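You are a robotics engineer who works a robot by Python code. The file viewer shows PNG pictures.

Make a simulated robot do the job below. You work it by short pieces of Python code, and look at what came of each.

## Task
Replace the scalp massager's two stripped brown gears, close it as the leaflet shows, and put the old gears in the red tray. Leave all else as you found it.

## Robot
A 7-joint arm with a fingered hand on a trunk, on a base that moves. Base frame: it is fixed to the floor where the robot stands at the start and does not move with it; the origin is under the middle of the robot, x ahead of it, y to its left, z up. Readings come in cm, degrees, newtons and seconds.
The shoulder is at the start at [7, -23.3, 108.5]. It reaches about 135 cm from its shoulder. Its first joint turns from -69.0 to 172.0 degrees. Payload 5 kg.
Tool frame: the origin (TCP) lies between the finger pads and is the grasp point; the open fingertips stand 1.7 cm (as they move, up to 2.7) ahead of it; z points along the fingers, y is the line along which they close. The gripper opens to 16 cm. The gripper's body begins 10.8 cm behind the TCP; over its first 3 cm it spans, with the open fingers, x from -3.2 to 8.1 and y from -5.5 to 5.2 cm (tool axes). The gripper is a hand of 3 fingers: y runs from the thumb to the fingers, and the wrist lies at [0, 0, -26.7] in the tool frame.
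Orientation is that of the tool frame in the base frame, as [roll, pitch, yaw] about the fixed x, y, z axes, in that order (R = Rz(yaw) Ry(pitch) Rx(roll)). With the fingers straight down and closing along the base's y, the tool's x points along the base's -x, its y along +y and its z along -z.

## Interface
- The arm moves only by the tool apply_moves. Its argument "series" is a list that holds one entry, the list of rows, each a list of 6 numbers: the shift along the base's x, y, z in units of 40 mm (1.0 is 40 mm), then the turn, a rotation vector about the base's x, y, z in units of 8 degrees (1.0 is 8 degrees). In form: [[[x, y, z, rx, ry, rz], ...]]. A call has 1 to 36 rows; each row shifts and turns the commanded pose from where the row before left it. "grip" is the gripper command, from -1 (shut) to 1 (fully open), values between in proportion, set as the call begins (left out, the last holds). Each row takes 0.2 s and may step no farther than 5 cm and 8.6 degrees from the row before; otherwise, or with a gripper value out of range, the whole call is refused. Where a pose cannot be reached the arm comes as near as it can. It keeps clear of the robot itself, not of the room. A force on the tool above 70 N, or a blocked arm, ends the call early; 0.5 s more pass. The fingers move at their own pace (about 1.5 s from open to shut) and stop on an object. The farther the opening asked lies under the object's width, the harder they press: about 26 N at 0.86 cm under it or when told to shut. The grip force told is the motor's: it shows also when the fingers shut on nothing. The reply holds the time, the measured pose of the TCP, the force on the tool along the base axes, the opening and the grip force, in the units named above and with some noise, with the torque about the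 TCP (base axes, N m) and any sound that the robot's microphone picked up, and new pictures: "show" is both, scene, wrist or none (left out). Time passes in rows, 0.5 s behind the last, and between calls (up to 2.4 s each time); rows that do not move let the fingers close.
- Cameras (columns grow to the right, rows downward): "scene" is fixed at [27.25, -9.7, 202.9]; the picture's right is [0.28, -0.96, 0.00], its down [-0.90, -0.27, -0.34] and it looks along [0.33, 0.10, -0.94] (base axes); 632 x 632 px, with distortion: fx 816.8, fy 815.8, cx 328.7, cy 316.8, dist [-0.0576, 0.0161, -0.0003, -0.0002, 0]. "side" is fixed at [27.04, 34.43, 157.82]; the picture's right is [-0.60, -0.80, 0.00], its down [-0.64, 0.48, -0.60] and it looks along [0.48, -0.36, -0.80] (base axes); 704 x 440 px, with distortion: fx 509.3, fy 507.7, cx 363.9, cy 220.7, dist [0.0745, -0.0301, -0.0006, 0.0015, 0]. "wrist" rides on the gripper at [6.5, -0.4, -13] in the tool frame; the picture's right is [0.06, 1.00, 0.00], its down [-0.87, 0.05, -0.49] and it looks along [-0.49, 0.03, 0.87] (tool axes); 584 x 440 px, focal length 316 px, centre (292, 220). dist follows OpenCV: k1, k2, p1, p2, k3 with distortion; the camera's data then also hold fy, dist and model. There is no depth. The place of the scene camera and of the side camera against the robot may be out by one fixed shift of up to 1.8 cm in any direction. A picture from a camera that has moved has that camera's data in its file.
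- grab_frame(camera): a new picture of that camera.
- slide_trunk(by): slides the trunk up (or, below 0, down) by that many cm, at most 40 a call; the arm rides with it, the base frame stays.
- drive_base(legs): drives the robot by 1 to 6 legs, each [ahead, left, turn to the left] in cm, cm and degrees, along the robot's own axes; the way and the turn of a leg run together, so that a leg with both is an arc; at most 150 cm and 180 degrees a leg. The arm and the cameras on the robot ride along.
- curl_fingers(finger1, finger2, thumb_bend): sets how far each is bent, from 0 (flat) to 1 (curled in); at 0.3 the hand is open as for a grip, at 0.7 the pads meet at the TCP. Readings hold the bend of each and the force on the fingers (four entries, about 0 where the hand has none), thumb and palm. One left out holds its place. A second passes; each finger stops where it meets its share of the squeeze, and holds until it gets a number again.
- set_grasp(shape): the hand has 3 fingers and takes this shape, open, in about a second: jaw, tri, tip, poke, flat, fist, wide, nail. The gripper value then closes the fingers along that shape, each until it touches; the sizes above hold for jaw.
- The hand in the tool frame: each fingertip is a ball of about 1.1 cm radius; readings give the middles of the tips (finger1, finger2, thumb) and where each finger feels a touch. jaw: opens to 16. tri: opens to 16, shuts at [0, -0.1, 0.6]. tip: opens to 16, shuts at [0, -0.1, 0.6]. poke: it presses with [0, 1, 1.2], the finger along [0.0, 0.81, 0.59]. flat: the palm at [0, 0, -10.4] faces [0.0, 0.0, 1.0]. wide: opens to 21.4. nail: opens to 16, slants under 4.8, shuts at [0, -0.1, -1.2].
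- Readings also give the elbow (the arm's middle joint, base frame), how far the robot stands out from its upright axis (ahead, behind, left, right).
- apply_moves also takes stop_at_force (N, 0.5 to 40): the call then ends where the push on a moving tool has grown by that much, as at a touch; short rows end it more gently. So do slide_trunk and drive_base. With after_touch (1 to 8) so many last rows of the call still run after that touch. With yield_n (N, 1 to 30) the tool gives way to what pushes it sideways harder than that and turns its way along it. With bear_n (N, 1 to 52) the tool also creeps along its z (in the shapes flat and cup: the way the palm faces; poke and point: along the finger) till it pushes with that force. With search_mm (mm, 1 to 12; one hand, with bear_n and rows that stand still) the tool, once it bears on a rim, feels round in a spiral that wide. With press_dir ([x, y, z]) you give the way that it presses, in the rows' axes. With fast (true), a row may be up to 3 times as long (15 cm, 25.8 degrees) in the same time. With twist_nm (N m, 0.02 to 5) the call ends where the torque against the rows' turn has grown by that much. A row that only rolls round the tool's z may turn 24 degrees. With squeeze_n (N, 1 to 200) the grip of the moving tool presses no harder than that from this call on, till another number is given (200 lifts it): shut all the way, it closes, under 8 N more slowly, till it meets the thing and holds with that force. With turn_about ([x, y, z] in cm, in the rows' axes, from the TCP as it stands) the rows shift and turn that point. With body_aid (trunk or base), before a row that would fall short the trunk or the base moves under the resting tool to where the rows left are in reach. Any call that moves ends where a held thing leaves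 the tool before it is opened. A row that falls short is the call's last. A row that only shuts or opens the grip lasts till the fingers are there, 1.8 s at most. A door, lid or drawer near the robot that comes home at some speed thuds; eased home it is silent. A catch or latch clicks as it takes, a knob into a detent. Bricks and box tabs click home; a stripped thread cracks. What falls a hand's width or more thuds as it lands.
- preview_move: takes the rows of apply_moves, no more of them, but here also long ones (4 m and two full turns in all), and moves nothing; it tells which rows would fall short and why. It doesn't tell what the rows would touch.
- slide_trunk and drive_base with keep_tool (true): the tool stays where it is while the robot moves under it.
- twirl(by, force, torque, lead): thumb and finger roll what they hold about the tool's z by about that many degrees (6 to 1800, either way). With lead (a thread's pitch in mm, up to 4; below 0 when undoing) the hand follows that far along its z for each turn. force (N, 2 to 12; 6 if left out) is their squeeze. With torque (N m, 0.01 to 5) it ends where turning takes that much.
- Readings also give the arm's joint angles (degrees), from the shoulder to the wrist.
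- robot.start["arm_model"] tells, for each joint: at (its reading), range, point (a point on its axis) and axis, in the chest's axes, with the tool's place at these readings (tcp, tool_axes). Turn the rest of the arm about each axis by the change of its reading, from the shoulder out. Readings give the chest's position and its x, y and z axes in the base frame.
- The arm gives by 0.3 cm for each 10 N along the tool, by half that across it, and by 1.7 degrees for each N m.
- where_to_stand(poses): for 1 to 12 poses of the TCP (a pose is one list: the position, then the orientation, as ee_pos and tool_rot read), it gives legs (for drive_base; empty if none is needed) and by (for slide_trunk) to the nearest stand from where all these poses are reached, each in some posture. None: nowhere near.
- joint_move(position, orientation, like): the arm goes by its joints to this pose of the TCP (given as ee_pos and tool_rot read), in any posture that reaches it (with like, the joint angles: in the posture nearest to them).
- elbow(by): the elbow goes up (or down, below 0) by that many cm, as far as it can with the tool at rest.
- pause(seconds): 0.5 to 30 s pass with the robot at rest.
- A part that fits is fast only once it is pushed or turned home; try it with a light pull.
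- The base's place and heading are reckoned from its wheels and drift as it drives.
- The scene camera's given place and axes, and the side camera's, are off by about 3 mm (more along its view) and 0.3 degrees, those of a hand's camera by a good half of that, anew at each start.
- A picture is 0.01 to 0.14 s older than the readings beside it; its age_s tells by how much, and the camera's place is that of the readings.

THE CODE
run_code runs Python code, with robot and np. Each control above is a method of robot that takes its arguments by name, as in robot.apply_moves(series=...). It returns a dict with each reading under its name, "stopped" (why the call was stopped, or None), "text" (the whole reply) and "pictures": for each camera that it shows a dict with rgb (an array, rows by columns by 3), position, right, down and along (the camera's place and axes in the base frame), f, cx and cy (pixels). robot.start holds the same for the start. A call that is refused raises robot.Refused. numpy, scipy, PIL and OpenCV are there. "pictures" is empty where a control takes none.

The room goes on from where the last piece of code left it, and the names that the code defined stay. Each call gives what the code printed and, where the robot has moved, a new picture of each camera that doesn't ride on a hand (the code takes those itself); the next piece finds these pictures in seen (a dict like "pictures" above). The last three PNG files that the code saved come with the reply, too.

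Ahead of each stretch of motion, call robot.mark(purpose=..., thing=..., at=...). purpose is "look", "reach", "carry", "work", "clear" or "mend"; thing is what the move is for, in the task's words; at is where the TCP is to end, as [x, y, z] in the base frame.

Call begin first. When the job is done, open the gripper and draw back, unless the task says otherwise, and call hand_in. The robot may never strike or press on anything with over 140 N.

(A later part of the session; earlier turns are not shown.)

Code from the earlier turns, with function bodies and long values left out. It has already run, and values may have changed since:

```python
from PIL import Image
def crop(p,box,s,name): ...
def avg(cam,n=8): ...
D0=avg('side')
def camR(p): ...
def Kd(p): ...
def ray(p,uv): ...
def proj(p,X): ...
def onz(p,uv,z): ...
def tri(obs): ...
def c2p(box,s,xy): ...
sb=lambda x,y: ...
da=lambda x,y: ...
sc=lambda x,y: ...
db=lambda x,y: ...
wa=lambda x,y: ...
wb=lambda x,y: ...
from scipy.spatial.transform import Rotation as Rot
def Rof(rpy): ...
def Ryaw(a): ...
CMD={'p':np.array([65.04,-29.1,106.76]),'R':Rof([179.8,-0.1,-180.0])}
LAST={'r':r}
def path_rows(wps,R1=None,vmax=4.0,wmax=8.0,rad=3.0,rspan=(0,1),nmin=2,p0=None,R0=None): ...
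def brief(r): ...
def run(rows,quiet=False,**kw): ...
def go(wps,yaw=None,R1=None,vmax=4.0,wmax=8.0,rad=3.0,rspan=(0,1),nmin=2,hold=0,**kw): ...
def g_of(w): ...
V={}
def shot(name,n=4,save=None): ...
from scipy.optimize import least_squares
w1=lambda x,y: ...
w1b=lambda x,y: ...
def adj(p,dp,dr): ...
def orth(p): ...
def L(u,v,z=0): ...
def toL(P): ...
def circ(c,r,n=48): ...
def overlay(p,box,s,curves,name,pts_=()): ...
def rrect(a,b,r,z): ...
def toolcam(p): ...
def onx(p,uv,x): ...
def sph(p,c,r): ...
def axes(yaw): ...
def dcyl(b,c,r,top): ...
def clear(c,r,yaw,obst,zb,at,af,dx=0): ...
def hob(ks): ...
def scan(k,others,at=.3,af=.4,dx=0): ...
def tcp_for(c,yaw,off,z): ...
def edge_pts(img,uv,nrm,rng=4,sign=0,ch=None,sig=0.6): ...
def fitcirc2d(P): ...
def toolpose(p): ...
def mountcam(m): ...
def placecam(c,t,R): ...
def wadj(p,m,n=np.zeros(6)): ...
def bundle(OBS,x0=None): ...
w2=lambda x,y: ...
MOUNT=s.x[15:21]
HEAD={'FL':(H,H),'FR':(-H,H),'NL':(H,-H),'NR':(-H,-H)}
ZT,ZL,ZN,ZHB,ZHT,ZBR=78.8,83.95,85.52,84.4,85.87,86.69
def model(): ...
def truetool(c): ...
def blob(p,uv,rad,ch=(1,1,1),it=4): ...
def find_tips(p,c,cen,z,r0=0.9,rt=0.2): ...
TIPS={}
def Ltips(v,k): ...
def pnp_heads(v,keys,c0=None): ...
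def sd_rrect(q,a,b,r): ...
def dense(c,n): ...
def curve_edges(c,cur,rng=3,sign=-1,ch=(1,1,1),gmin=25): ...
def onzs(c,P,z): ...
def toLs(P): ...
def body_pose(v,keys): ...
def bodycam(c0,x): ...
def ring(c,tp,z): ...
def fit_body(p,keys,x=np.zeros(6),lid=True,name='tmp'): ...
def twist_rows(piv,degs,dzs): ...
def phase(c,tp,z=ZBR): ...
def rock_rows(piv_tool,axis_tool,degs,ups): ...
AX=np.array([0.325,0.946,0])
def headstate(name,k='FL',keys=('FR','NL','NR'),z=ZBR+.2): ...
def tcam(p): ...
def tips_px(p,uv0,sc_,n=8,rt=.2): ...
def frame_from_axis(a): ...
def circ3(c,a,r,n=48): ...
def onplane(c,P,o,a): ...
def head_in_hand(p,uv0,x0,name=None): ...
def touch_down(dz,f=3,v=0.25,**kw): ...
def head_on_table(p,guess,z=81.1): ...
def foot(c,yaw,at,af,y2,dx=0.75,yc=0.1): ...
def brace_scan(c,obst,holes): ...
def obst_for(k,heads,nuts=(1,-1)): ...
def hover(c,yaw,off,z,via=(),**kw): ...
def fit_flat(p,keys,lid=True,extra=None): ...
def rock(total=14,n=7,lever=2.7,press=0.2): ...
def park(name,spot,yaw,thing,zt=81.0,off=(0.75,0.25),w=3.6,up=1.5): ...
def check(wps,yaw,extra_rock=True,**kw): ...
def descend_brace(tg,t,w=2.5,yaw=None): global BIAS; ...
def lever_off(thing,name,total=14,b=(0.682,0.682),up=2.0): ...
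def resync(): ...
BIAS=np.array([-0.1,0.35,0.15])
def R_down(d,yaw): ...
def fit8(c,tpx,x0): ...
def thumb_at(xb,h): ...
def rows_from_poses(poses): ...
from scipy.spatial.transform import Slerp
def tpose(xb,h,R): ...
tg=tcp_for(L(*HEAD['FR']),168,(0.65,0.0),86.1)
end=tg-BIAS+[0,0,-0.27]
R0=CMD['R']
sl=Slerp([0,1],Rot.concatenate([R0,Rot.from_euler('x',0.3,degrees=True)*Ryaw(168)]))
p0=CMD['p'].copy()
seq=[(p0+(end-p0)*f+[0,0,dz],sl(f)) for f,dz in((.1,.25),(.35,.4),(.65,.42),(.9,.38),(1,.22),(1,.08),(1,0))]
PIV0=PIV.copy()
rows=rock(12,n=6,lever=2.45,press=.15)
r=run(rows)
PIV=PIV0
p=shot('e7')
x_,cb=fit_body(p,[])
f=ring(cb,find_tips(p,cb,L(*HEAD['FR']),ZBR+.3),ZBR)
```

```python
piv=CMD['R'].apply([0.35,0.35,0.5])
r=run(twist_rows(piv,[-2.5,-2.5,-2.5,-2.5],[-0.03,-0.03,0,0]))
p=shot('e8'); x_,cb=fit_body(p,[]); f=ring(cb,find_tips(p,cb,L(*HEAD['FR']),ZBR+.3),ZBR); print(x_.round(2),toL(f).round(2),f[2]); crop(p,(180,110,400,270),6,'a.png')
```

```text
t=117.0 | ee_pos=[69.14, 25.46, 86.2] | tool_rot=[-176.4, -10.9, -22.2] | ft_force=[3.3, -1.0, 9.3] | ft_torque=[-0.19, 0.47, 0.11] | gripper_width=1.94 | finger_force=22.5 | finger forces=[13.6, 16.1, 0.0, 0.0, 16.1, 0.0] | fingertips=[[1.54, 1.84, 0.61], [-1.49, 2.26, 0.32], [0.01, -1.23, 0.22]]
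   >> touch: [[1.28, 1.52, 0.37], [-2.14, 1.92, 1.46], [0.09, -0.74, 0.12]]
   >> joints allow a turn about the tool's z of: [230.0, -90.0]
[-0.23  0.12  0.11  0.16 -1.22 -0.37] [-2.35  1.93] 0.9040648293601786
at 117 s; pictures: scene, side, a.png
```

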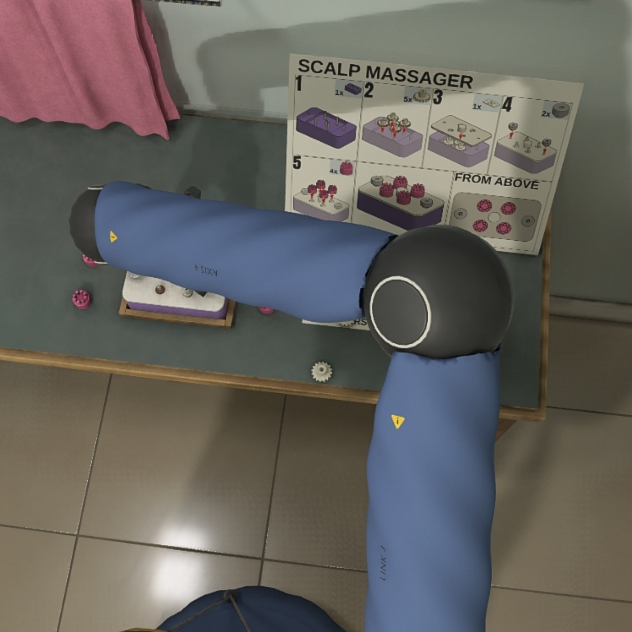

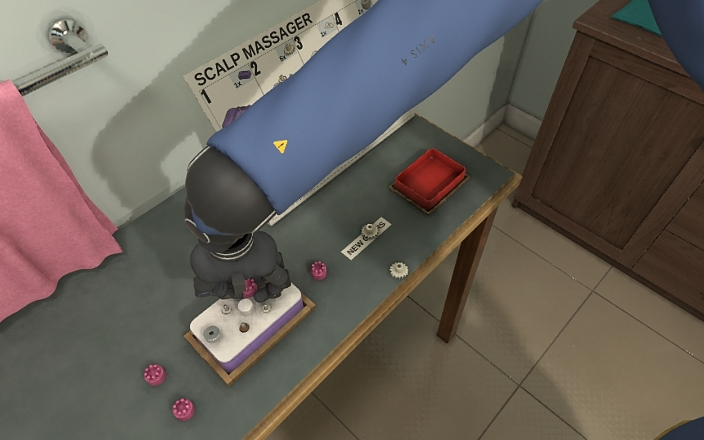

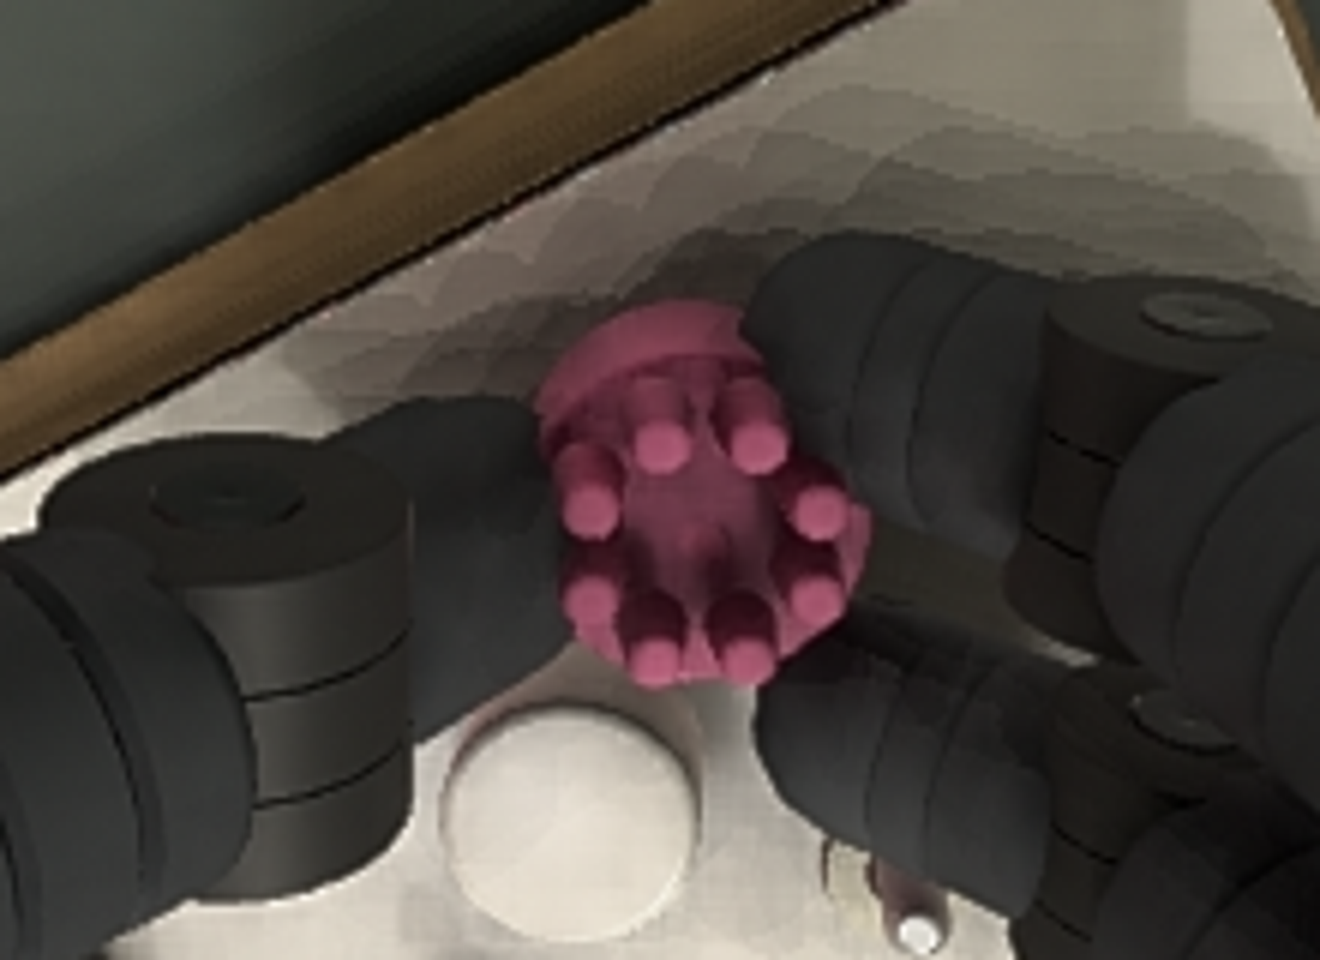

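```python
tg=tcp_for(L(*HEAD['FR']),163,(0.9,-0.1),86.1)
robot.mark(purpose='mend',thing='pink head (far right): grip anew, centred',at=tg.tolist())
end=tg-BIAS+[0,0,-0.3]; R0=CMD['R']; sl=Slerp([0,1],Rot.concatenate([R0,Ryaw(163)])); p0=CMD['p'].copy()
seq=[(p0+(end-p0)*f+[0,0,dz],sl(f)) for f,dz in((.15,.35),(.4,.48),(.7,.48),(.95,.4),(1,.22),(1,.08),(1,0))]
r=run(rows_from_poses(seq),grip=g_of(2.35))
p=shot('e9'); x_,cb=fit_body(p,[]); f=ring(cb,find_tips(p,cb,L(*HEAD['FR']),ZBR),ZBR); t,R=truetool(cb); print(x_.round(2),toL(f).round(2),f[2],'head in tool',R.inv().apply(L(*HEAD['FR'],85.5)-t).round(2)); crop(p,(180,110,400,270),6,'a.png')
```

```text
t=118.8 | ee_pos=[68.66, 25.31, 86.18] | tool_rot=[179.6, -0.3, -17.1] | ft_force=[1.3, 3.8, 8.1] | ft_torque=[-0.12, -0.01, 0.06] | gripper_width=2.23 | finger_force=0.1 | finger forces=[5.2, 0.0, 0.1, 0.0, 5.5, 0.0] | fingertips=[[1.51, 2.01, 0.46], [-1.46, 1.7, 0.29], [-0.03, -1.74, 0.4]]
   >> touch: [[1.17, 2.69, 0.37], -, [0.16, -1.08, 0.27]]
   >> joints allow a turn about the tool's z of: [240.0, -110.0]
[-0.29  0.19  0.27 -0.4  -1.68  0.63] [-2.38  2.16] 0.9016531740812819 head in tool [ 0.74 -0.05  0.32]
at 119 s; pictures: scene, side, a.png
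```

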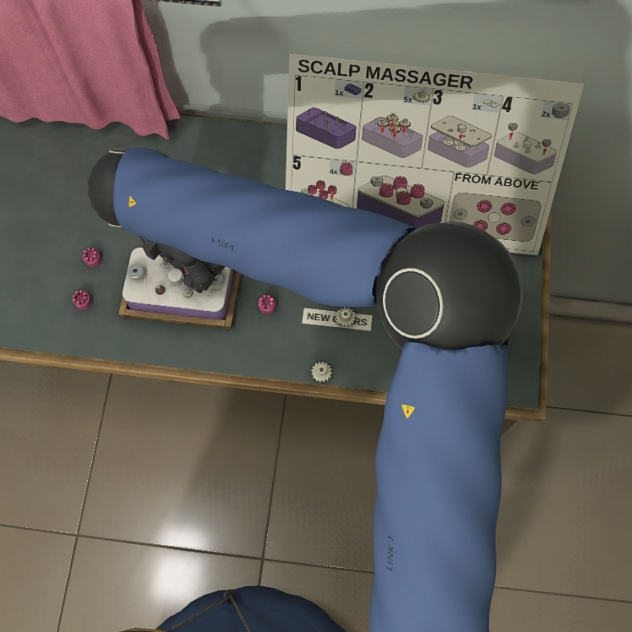

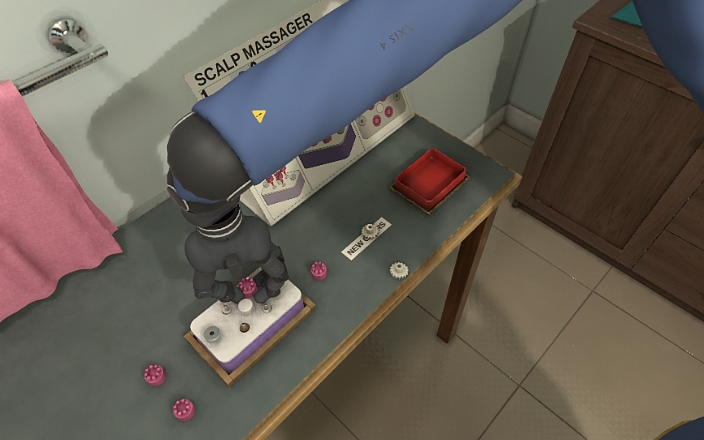

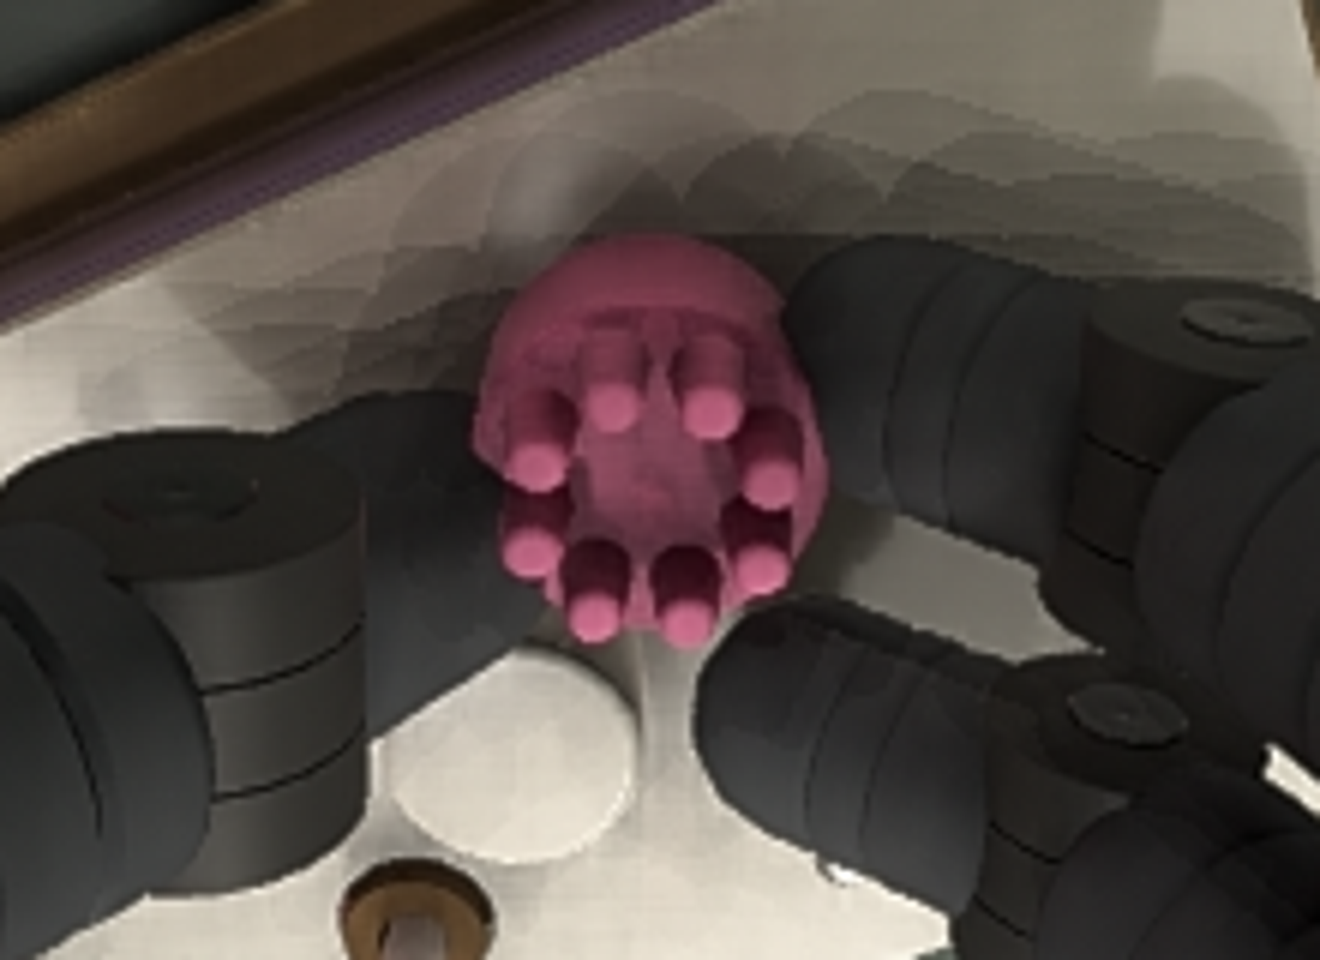

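```python
D2=avg('side',10)
a=np.array(Image.fromarray(D0['rgb']).crop((175,250,325,390)).resize((750,700),Image.BICUBIC)); b=np.array(Image.fromarray(D2['rgb']).crop((175,250,325,390)).resize((750,700),Image.BICUBIC))
Image.fromarray(np.hstack([a,b])).save('a.png')
Image.fromarray((0.5*a+0.5*b).astype(np.uint8)).resize((1200,1120)).save('b.png')
print(D2['position'],D2['along'],D0['position'],LAST['r']['chest position'],LAST['r']['robot x, y, heading'],LAST['r']['shape'],LAST['r']['bend'])
overlay(cb,(80,40,480,340),3,model(),'c.png')
```

```text
[ 27.04  34.43 157.82] [ 0.4794 -0.3569 -0.8017] [ 27.04  34.43 157.82] [0.43, -0.12, 108.39] [-0.06, -0.04, -0.1] tip [0.65, 0.68, 0.66]
at 119 s; pictures: a.png, b.png, c.png
```

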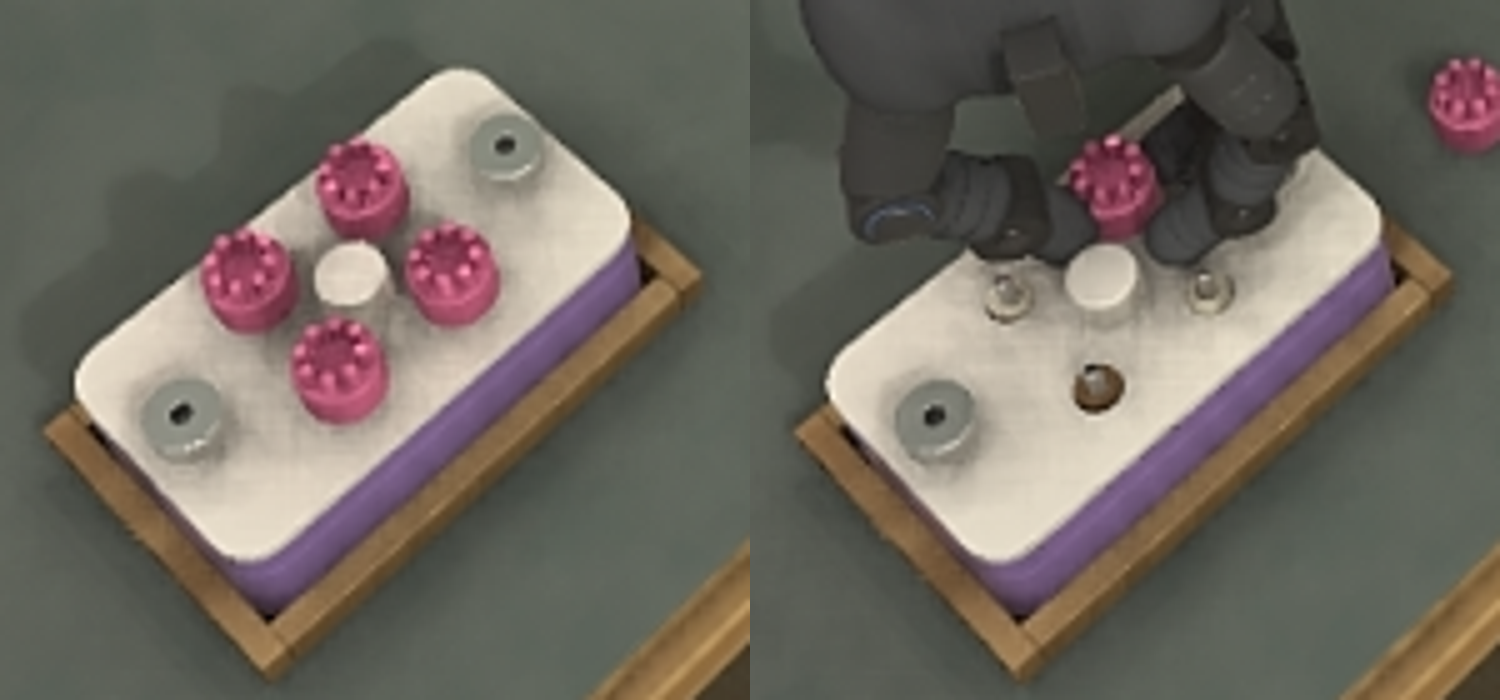

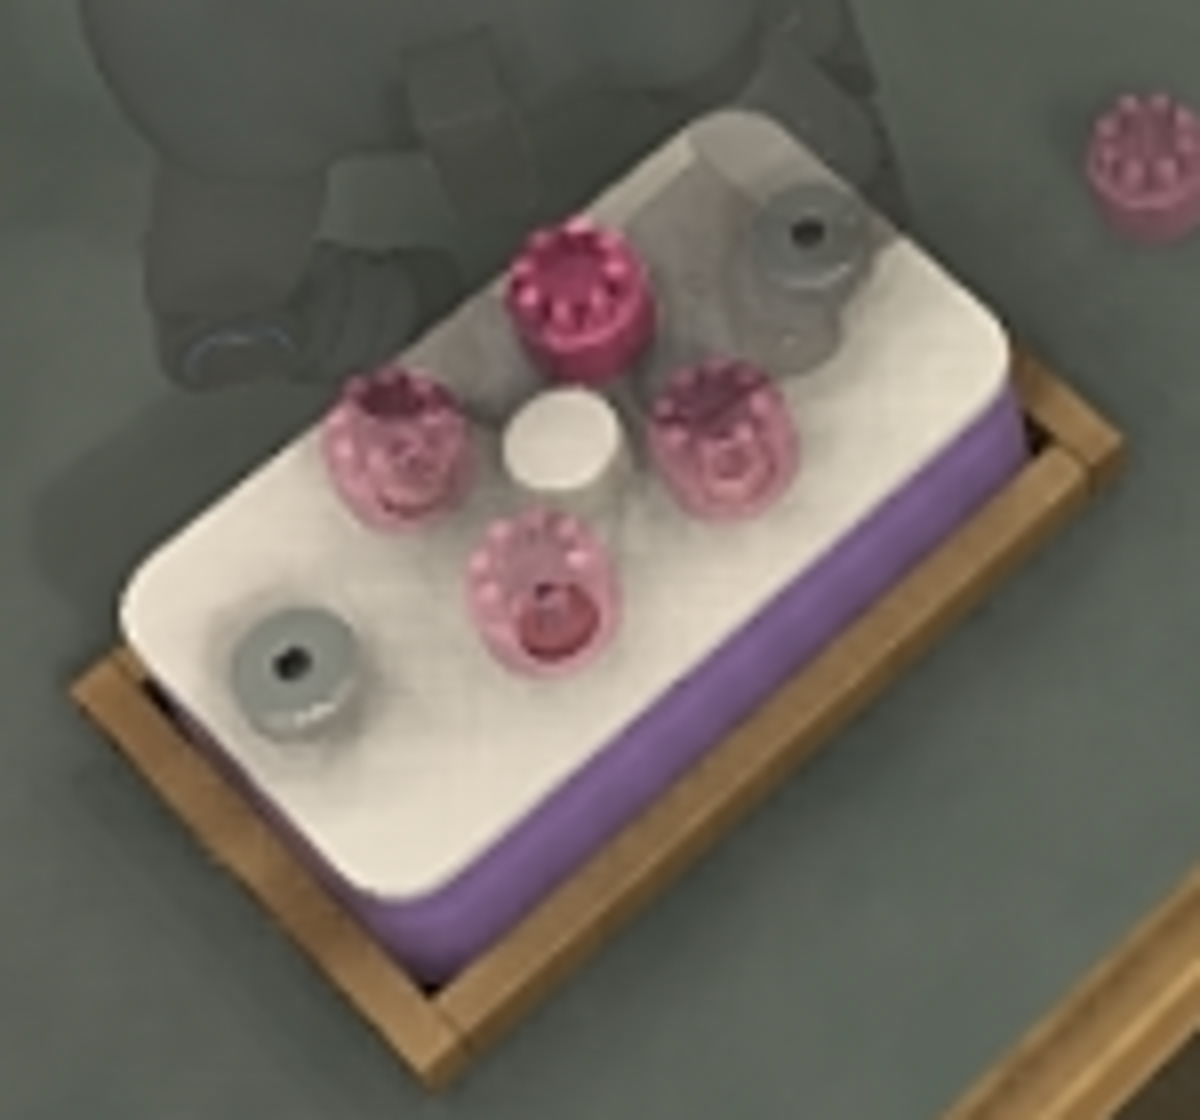

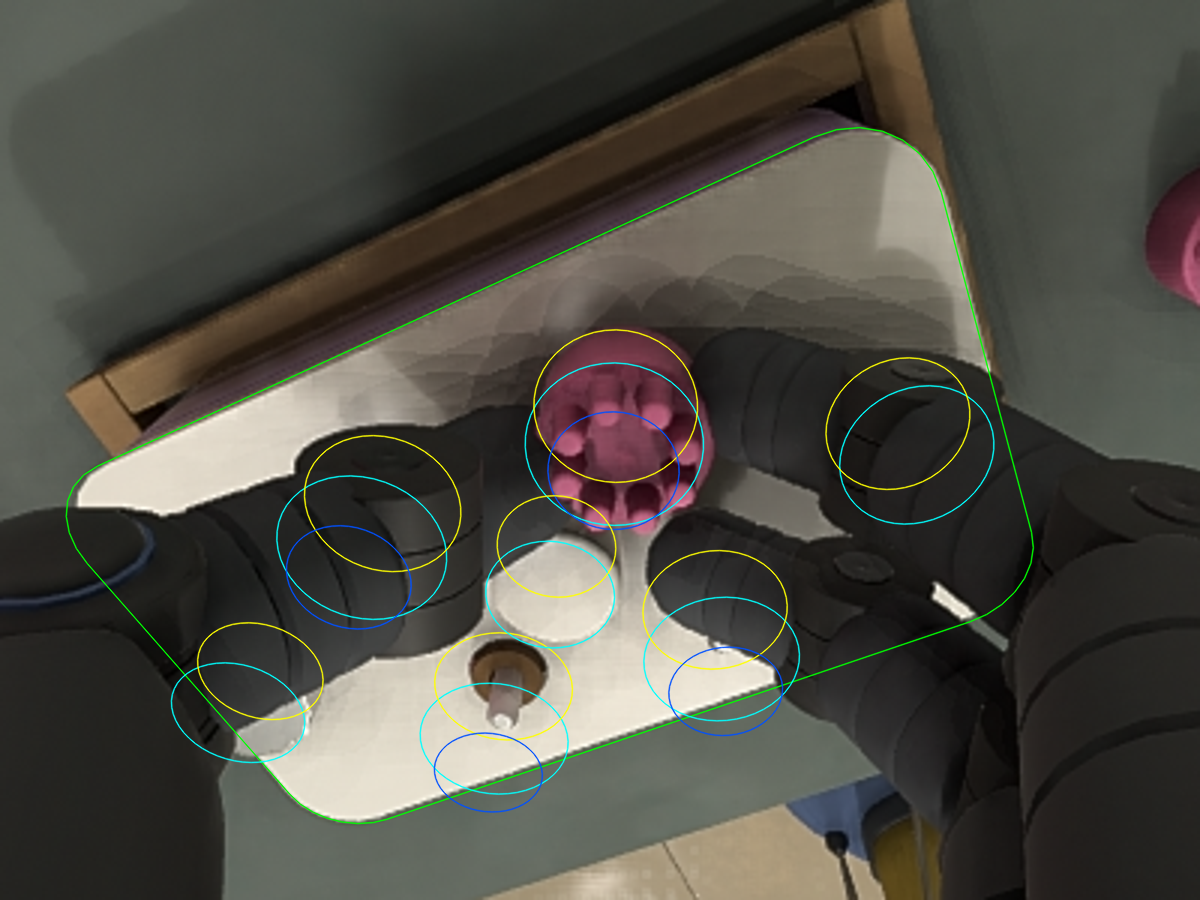

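```python
ZL0,ZL1=83.9,84.27
def lid_sil(cb,n=240,a=8.0,b=4.62,r_=1.45):
    top=dense(rrect(a,b,r_,ZL1),n); nrm=np.roll(top,-1,0)-np.roll(top,1,0); nrm=np.c_[nrm[:,1],-nrm[:,0],0*nrm[:,0]]
    if np.mean(np.sum(nrm*(top-top.mean(0)),1))<0: nrm=-nrm
    vis=np.sum(nrm*(cb['position']-top),1)>0; return top,vis
def curve_edges2(c,cur,rng,sign,ch,gmin):
    uv=proj(c,cur); t=np.roll(uv,-1,0)-np.roll(uv,1,0); n=np.c_[t[:,1],-t[:,0]]; n/=np.linalg.norm(n,axis=1)[:,None]
    if np.mean(np.sum(n*(uv-uv.mean(0)),1))<0: n=-n
    ok=(uv[:,0]>5)&(uv[:,1]>5)&(uv[:,0]<c['rgb'].shape[1]-5)&(uv[:,1]<c['rgb'].shape[0]-5)
    P,g=edge_pts(c['rgb'],np.clip(uv,0,600),n,rng,sign,ch); return P,ok&(g>gmin)
# calibrate the lid's top outline from the views whose pose is fixed by three or four heads
EE=[]
for v,ks in(('a1',['FL','NL','NR']),('a2',list(HEAD)),('a3',list(HEAD)),('a12',['FR','NL','NR']),('a17',['FR','NL','NR']),('b1',['FR','NL','NR']),('b3',['FR','NR']),('c1',['FR','NR'])):
    c=wadj(V[v],MOUNT)
    for k in ks: TIPS[v,k]=find_tips(V[v],c,L(*HEAD[k]),ZBR)
    cb=pnp_heads(v,ks); top,vis=lid_sil(cb); P,ok=curve_edges2(cb,top,3,-1,(1,1,1),45); EE.append((cb,P[ok&~vis]))
s=least_squares(lambda x:np.concatenate([sd_rrect(toLs(onzs(cb,P,x[0]))-x[4:6],*x[1:4])/.03 for cb,P in EE]),[84.2,8,4.62,1.45,0,0],loss='cauchy'); print(s.x.round(3))
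tg=tcp_for(L(*HEAD['FR']),165,(0.9,-0.1),86.1)
r=go([CMD['p']+[0,0,1.2],tg-BIAS+[0,0,2.7]],yaw=165,vmax=1.0,rad=.6,grip=g_of(3.3))
p=shot('e10',save='a.png')
```

```text
[ 8.4022e+01  8.0030e+00  4.6060e+00  1.4390e+00 -1.5000e-02  1.9000e-02]
t=120.2 | ee_pos=[68.64, 25.06, 88.94] | tool_rot=[179.6, -0.1, -15.3] | ft_force=[0.4, -0.1, -0.8] | ft_torque=[0.0, 0.01, 0.0] | gripper_width=3.37 | finger_force=0.1 | finger forces=[0.0, 0.1, 0.0, 0.0, 0.1, 0.0] | fingertips=[[1.53, 2.91, 0.61], [-1.46, 2.68, 0.75], [-0.01, -2.79, 0.44]]
   >> joints allow a turn about the tool's z of: [240.0, -110.0]
at 120 s; pictures: scene, side, a.png
```

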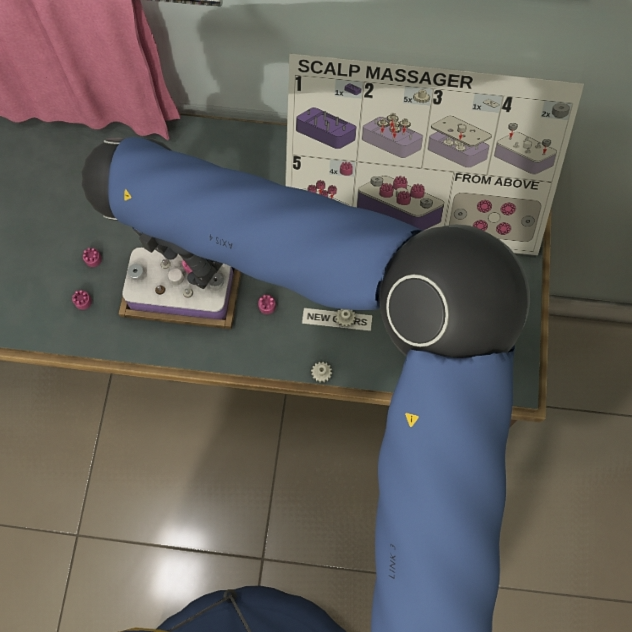

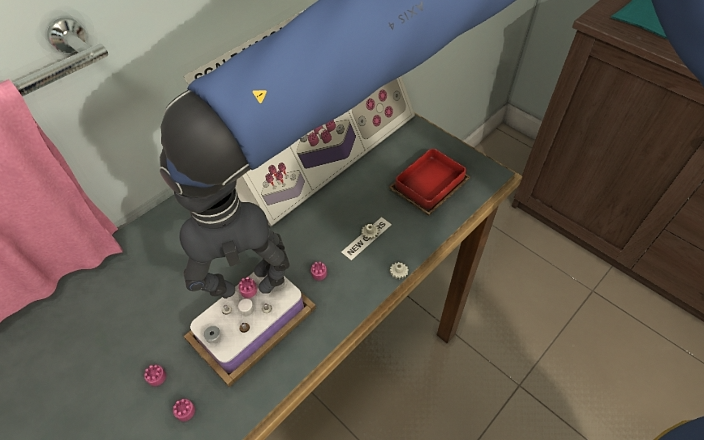

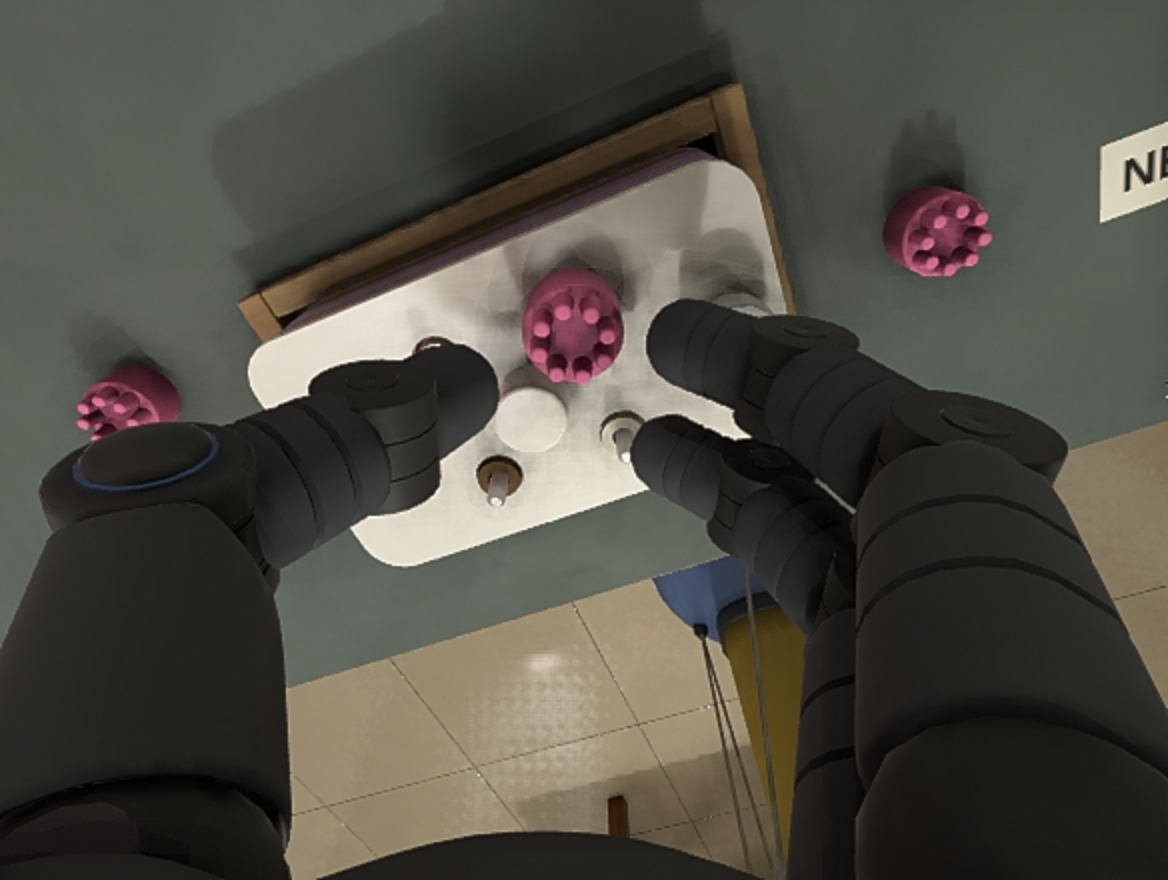

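```python
ZL1=84.03
def fit2(p,keys=(),tilt=0.15,x0=None,knob=True):
    c=wadj(p,MOUNT); x=np.zeros(6) if x0 is None else np.array(x0,float)
    for it in range(3):
        cb=bodycam(c,x); tp={k:find_tips(p,cb,L(*HEAD[k]),ZBR) for k in keys}
        top,vis=lid_sil(cb,240,8.0,4.6,1.44); P,ok=curve_edges2(cb,top,6 if it==0 else 2.5,-1,(1,1,1),45); E1=P[ok&~vis]
        bot=top-[0,0,.3]; P,ok=curve_edges2(cb,bot,6 if it==0 else 2.5,-1,(-.5,1,-.5),3); E2=P[ok&vis]
        Ek=curve_edges(cb,circ(L(0,0,ZN),1.09)[:-1],rng=4 if it==0 else 2,gmin=15) if knob else []
        def res(x):
            cb=bodycam(c,x); e=[]
            for k in keys:
                if len(tp[k])>2: e+=list((np.linalg.norm((onzs(cb,tp[k],ZBR)-L(*HEAD[k]))[:,:2],axis=1)-0.897)/.015)
            if len(Ek): e+=list((np.linalg.norm((onzs(cb,Ek,ZN)-L(0,0))[:,:2],axis=1)-1.09)/.04)
            if len(E2): e+=list(sd_rrect(toLs(onzs(cb,E2,ZL1-.3)),8.0,4.6,1.44)/.1)
            return np.r_[e,sd_rrect(toLs(onzs(cb,E1,ZL1)),8.0,4.6,1.44)/.04,np.repeat(x[3:5]/tilt/3,9),np.repeat(x[:3]/.5,2)]
        x=least_squares(res,x,loss='soft_l1' if it==0 else 'cauchy').x
    cb=bodycam(c,x); return x,cb,truetool(cb)[0]
x_,cb,t=fit2(V['e10']); f=ring(cb,find_tips(V['e10'],cb,L(*HEAD['FR']),ZBR),ZBR); print(x_.round(2),t.round(2),toL(f).round(2),f[2])
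print(fit2(V['e10'],['FR'])[2].round(2))
x_,cb,t=fit2(V['e10'],['FR'])
ok=descend_brace(tg,t,2.45)
p=shot('e11'); x_,cb,t=fit2(p); R=truetool(cb)[1]; print(x_.round(2),'head in tool',R.inv().apply(L(*HEAD['FR'],85.5)-t).round(2)); crop(p,(180,110,400,270),6,'a.png')
```

```text
[-0.2  -0.    0.08 -0.13 -0.14  0.05] [68.83 25.12 88.8 ] [-2.22  2.05] 0.9124853538948079
[68.84 25.12 88.8 ]
t=121.8 | ee_pos=[68.46, 25.14, 86.39] | tool_rot=[179.5, -0.1, -15.3] | ft_force=[-1.0, 0.4, 1.2] | ft_torque=[-0.04, -0.01, 0.02] | gripper_width=2.61 | finger_force=0.0 | finger forces=[1.6, 0.0, 0.0, 0.0, 0.0, 0.1] | fingertips=[[1.51, 2.21, 0.67], [-1.51, 2.23, 0.6], [-0.02, -2.47, 0.57]]
   >> touch: [[1.22, 3.21, 0.66], -, -]
   >> joints allow a turn about the tool's z of: [240.0, -110.0]
t=122.5 | ee_pos=[68.53, 25.0, 86.28] | tool_rot=[179.3, -0.3, -15.2] | ft_force=[0.9, 0.1, 8.0] | ft_torque=[-0.26, -0.03, 0.07] | gripper_width=2.34 | finger_force=0.1 | finger forces=[8.7, 0.0, 0.0, 0.0, 0.0, 0.0] | fingertips=[[1.47, 2.06, 0.58], [-1.51, 2.23, 0.6], [0.04, -2.39, 0.5]]
   >> touch: [[1.08, 3.09, 0.58], -, -]
   >> joints allow a turn about the tool's z of: [240.0, -110.0]
[-0.25  0.    0.06 -0.15 -0.22  0.14] head in tool [ 0.82 -0.13  0.74]
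at 123 s; pictures: scene, side, a.png
```

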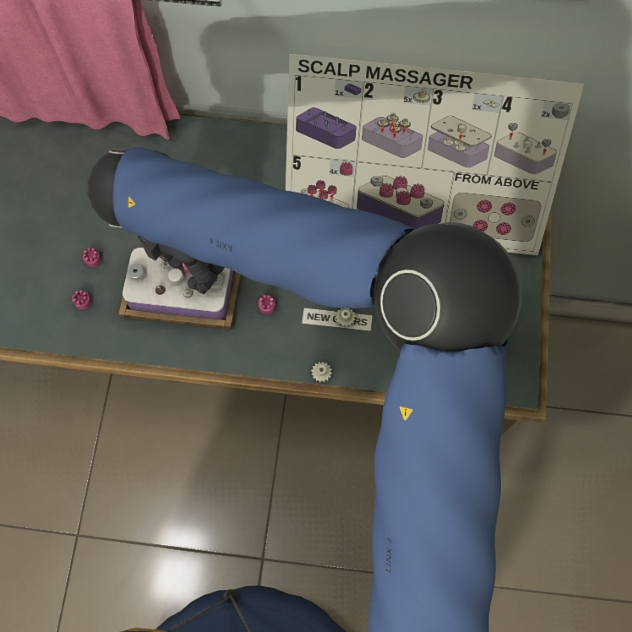

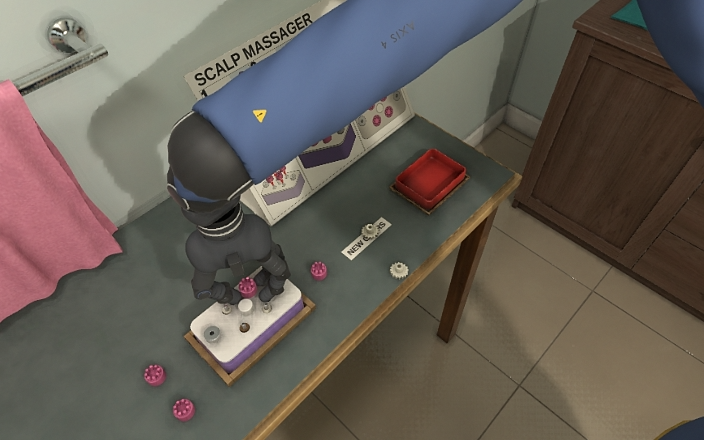

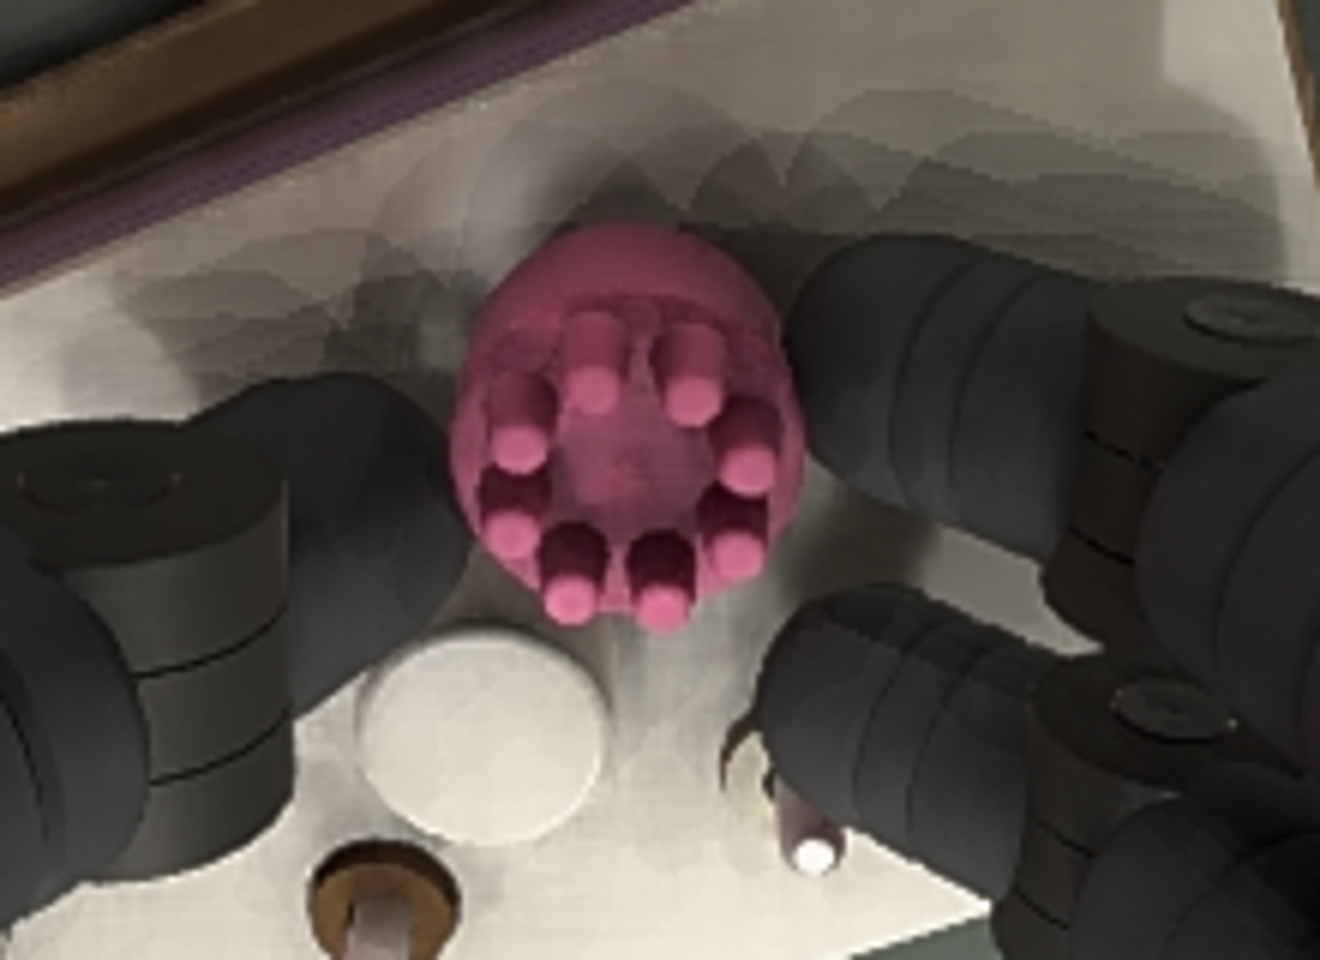

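```python
print(PIV,AX)
p=shot('fr_now',save='a.png')
s=avg('side',4); sc=avg('scene',4)
Image.fromarray(s['rgb']).resize((1408,880),Image.BICUBIC).save('b.png')
Image.fromarray(sc['rgb']).resize((1264,1264),Image.BICUBIC).save('c.png')
```

```text
[0.75 0.12 0.55] [0.325 0.946 0.   ]
at 123 s; pictures: a.png, b.png, c.png
```

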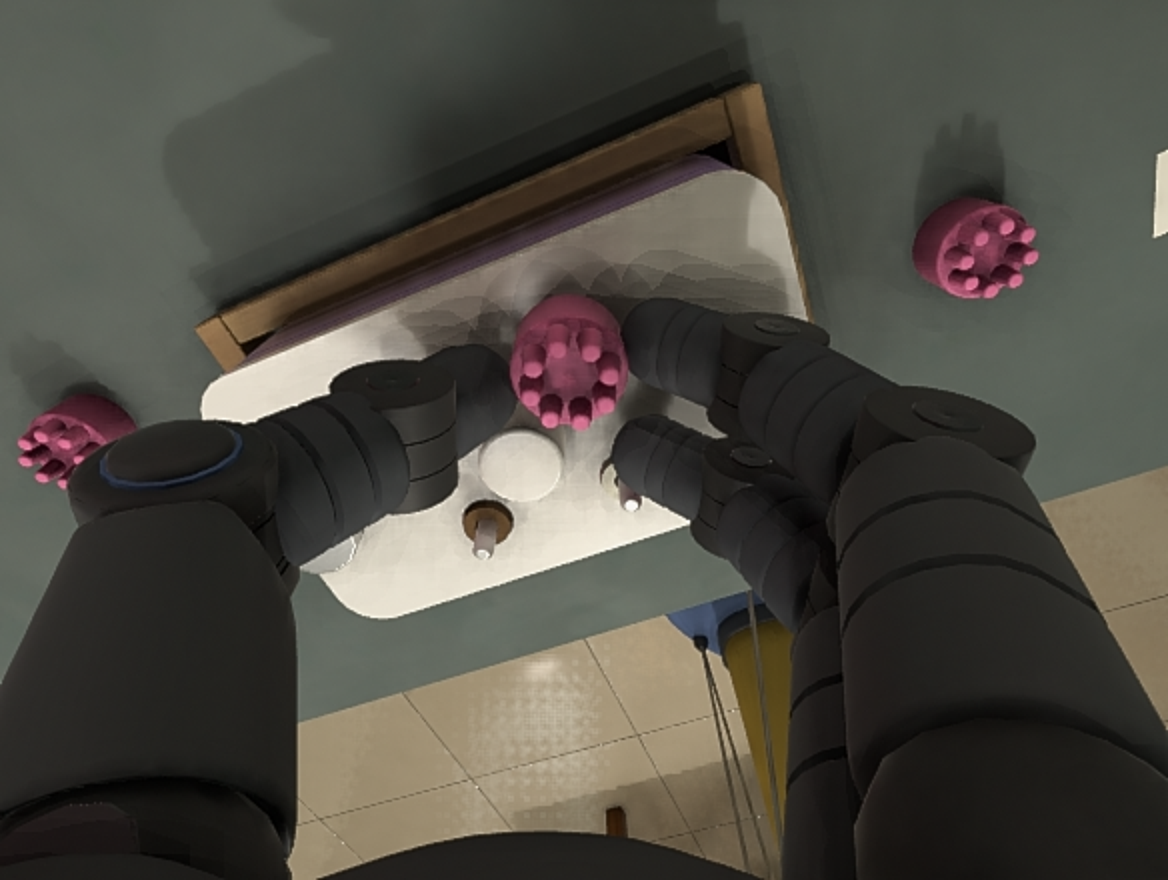

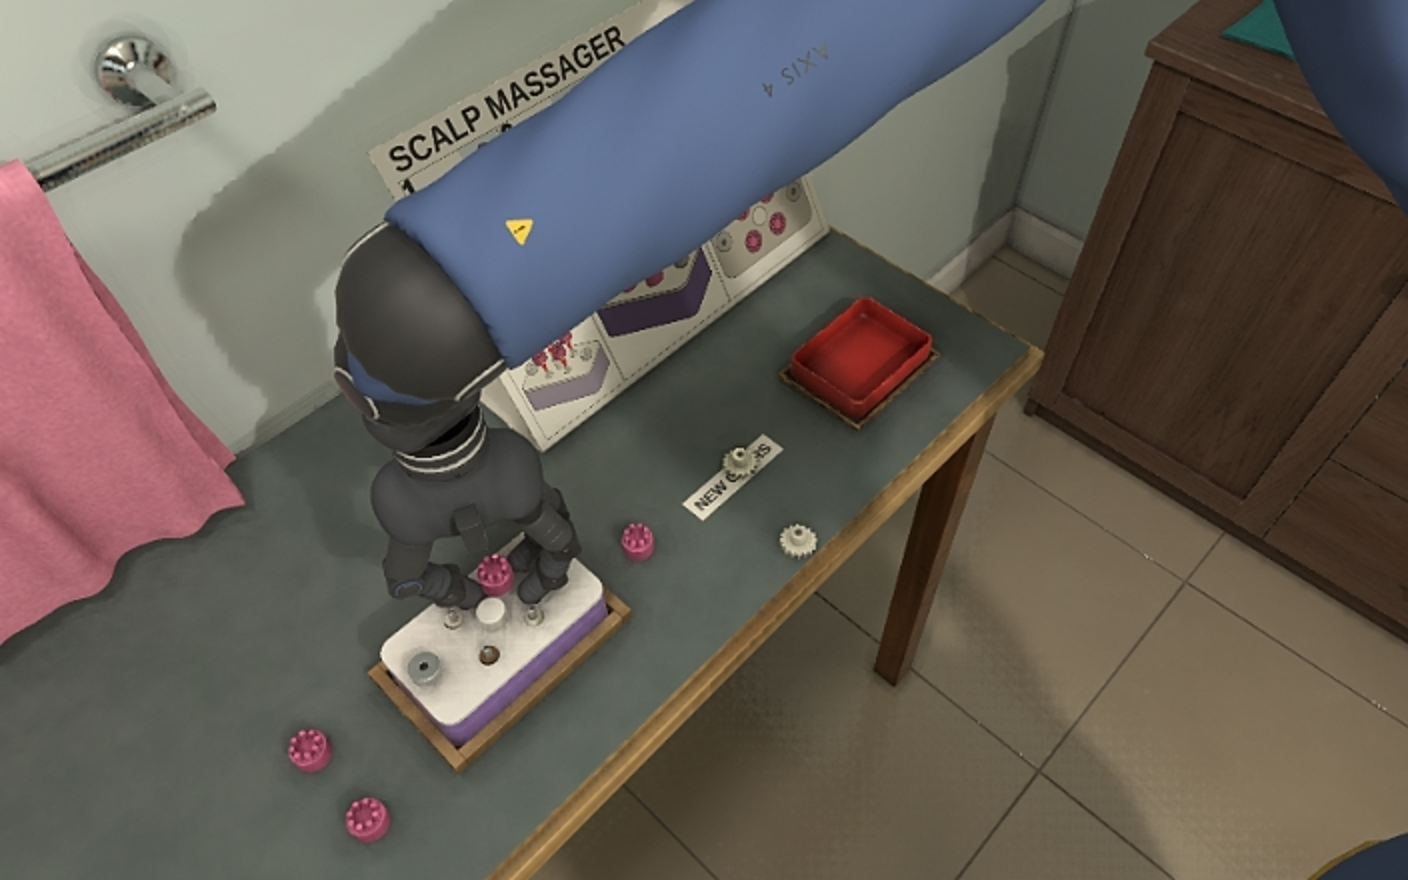

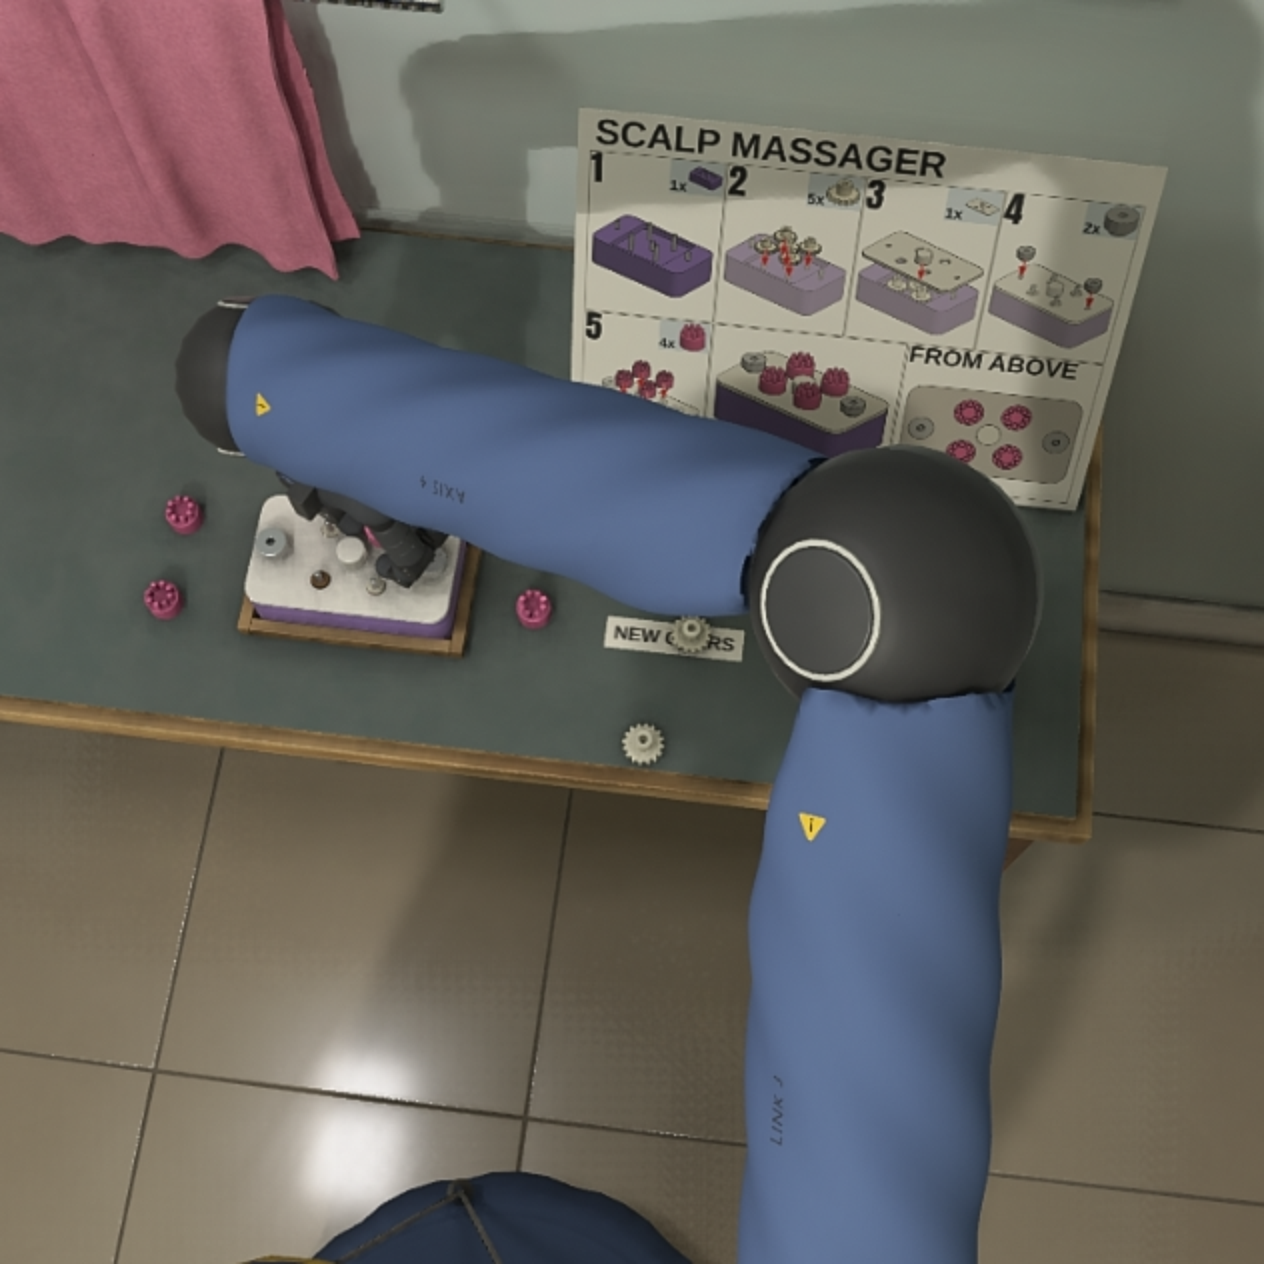

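```python
robot.mark(purpose='work',thing='far right pink head: pinch it, brace finger 2 on the lid and lever it off',at=(CMD['p']+BIAS+[0,0,3]).tolist())
r=robot.curl_fingers(finger1=0.9,thumb_bend=0.85); LAST['r']=r; brief(r); print(r['bend'])
p=shot('fr_pinch3',save='a.png')
```

```text
t=123.8 | ee_pos=[68.7, 25.34, 86.26] | tool_rot=[179.3, -0.4, -15.0] | ft_force=[5.6, 8.5, 5.5] | ft_torque=[-0.23, -0.02, 0.15] | gripper_width=2.78 | finger_force=22.7 | finger forces=[22.2, 0.1, 0.0, 0.0, 23.4, 0.1] | fingertips=[[1.51, 2.42, 0.64], [-1.51, 2.23, 0.6], [0.04, -1.59, 0.25]]
   >> mean force: [4.25, 6.49, 6.24]
   >> touch: [[1.3, 2.38, 0.51], -, [0.25, -1.0, 0.43]]
[0.63, 0.64, 0.66]
at 124 s; pictures: scene, side, a.png
```

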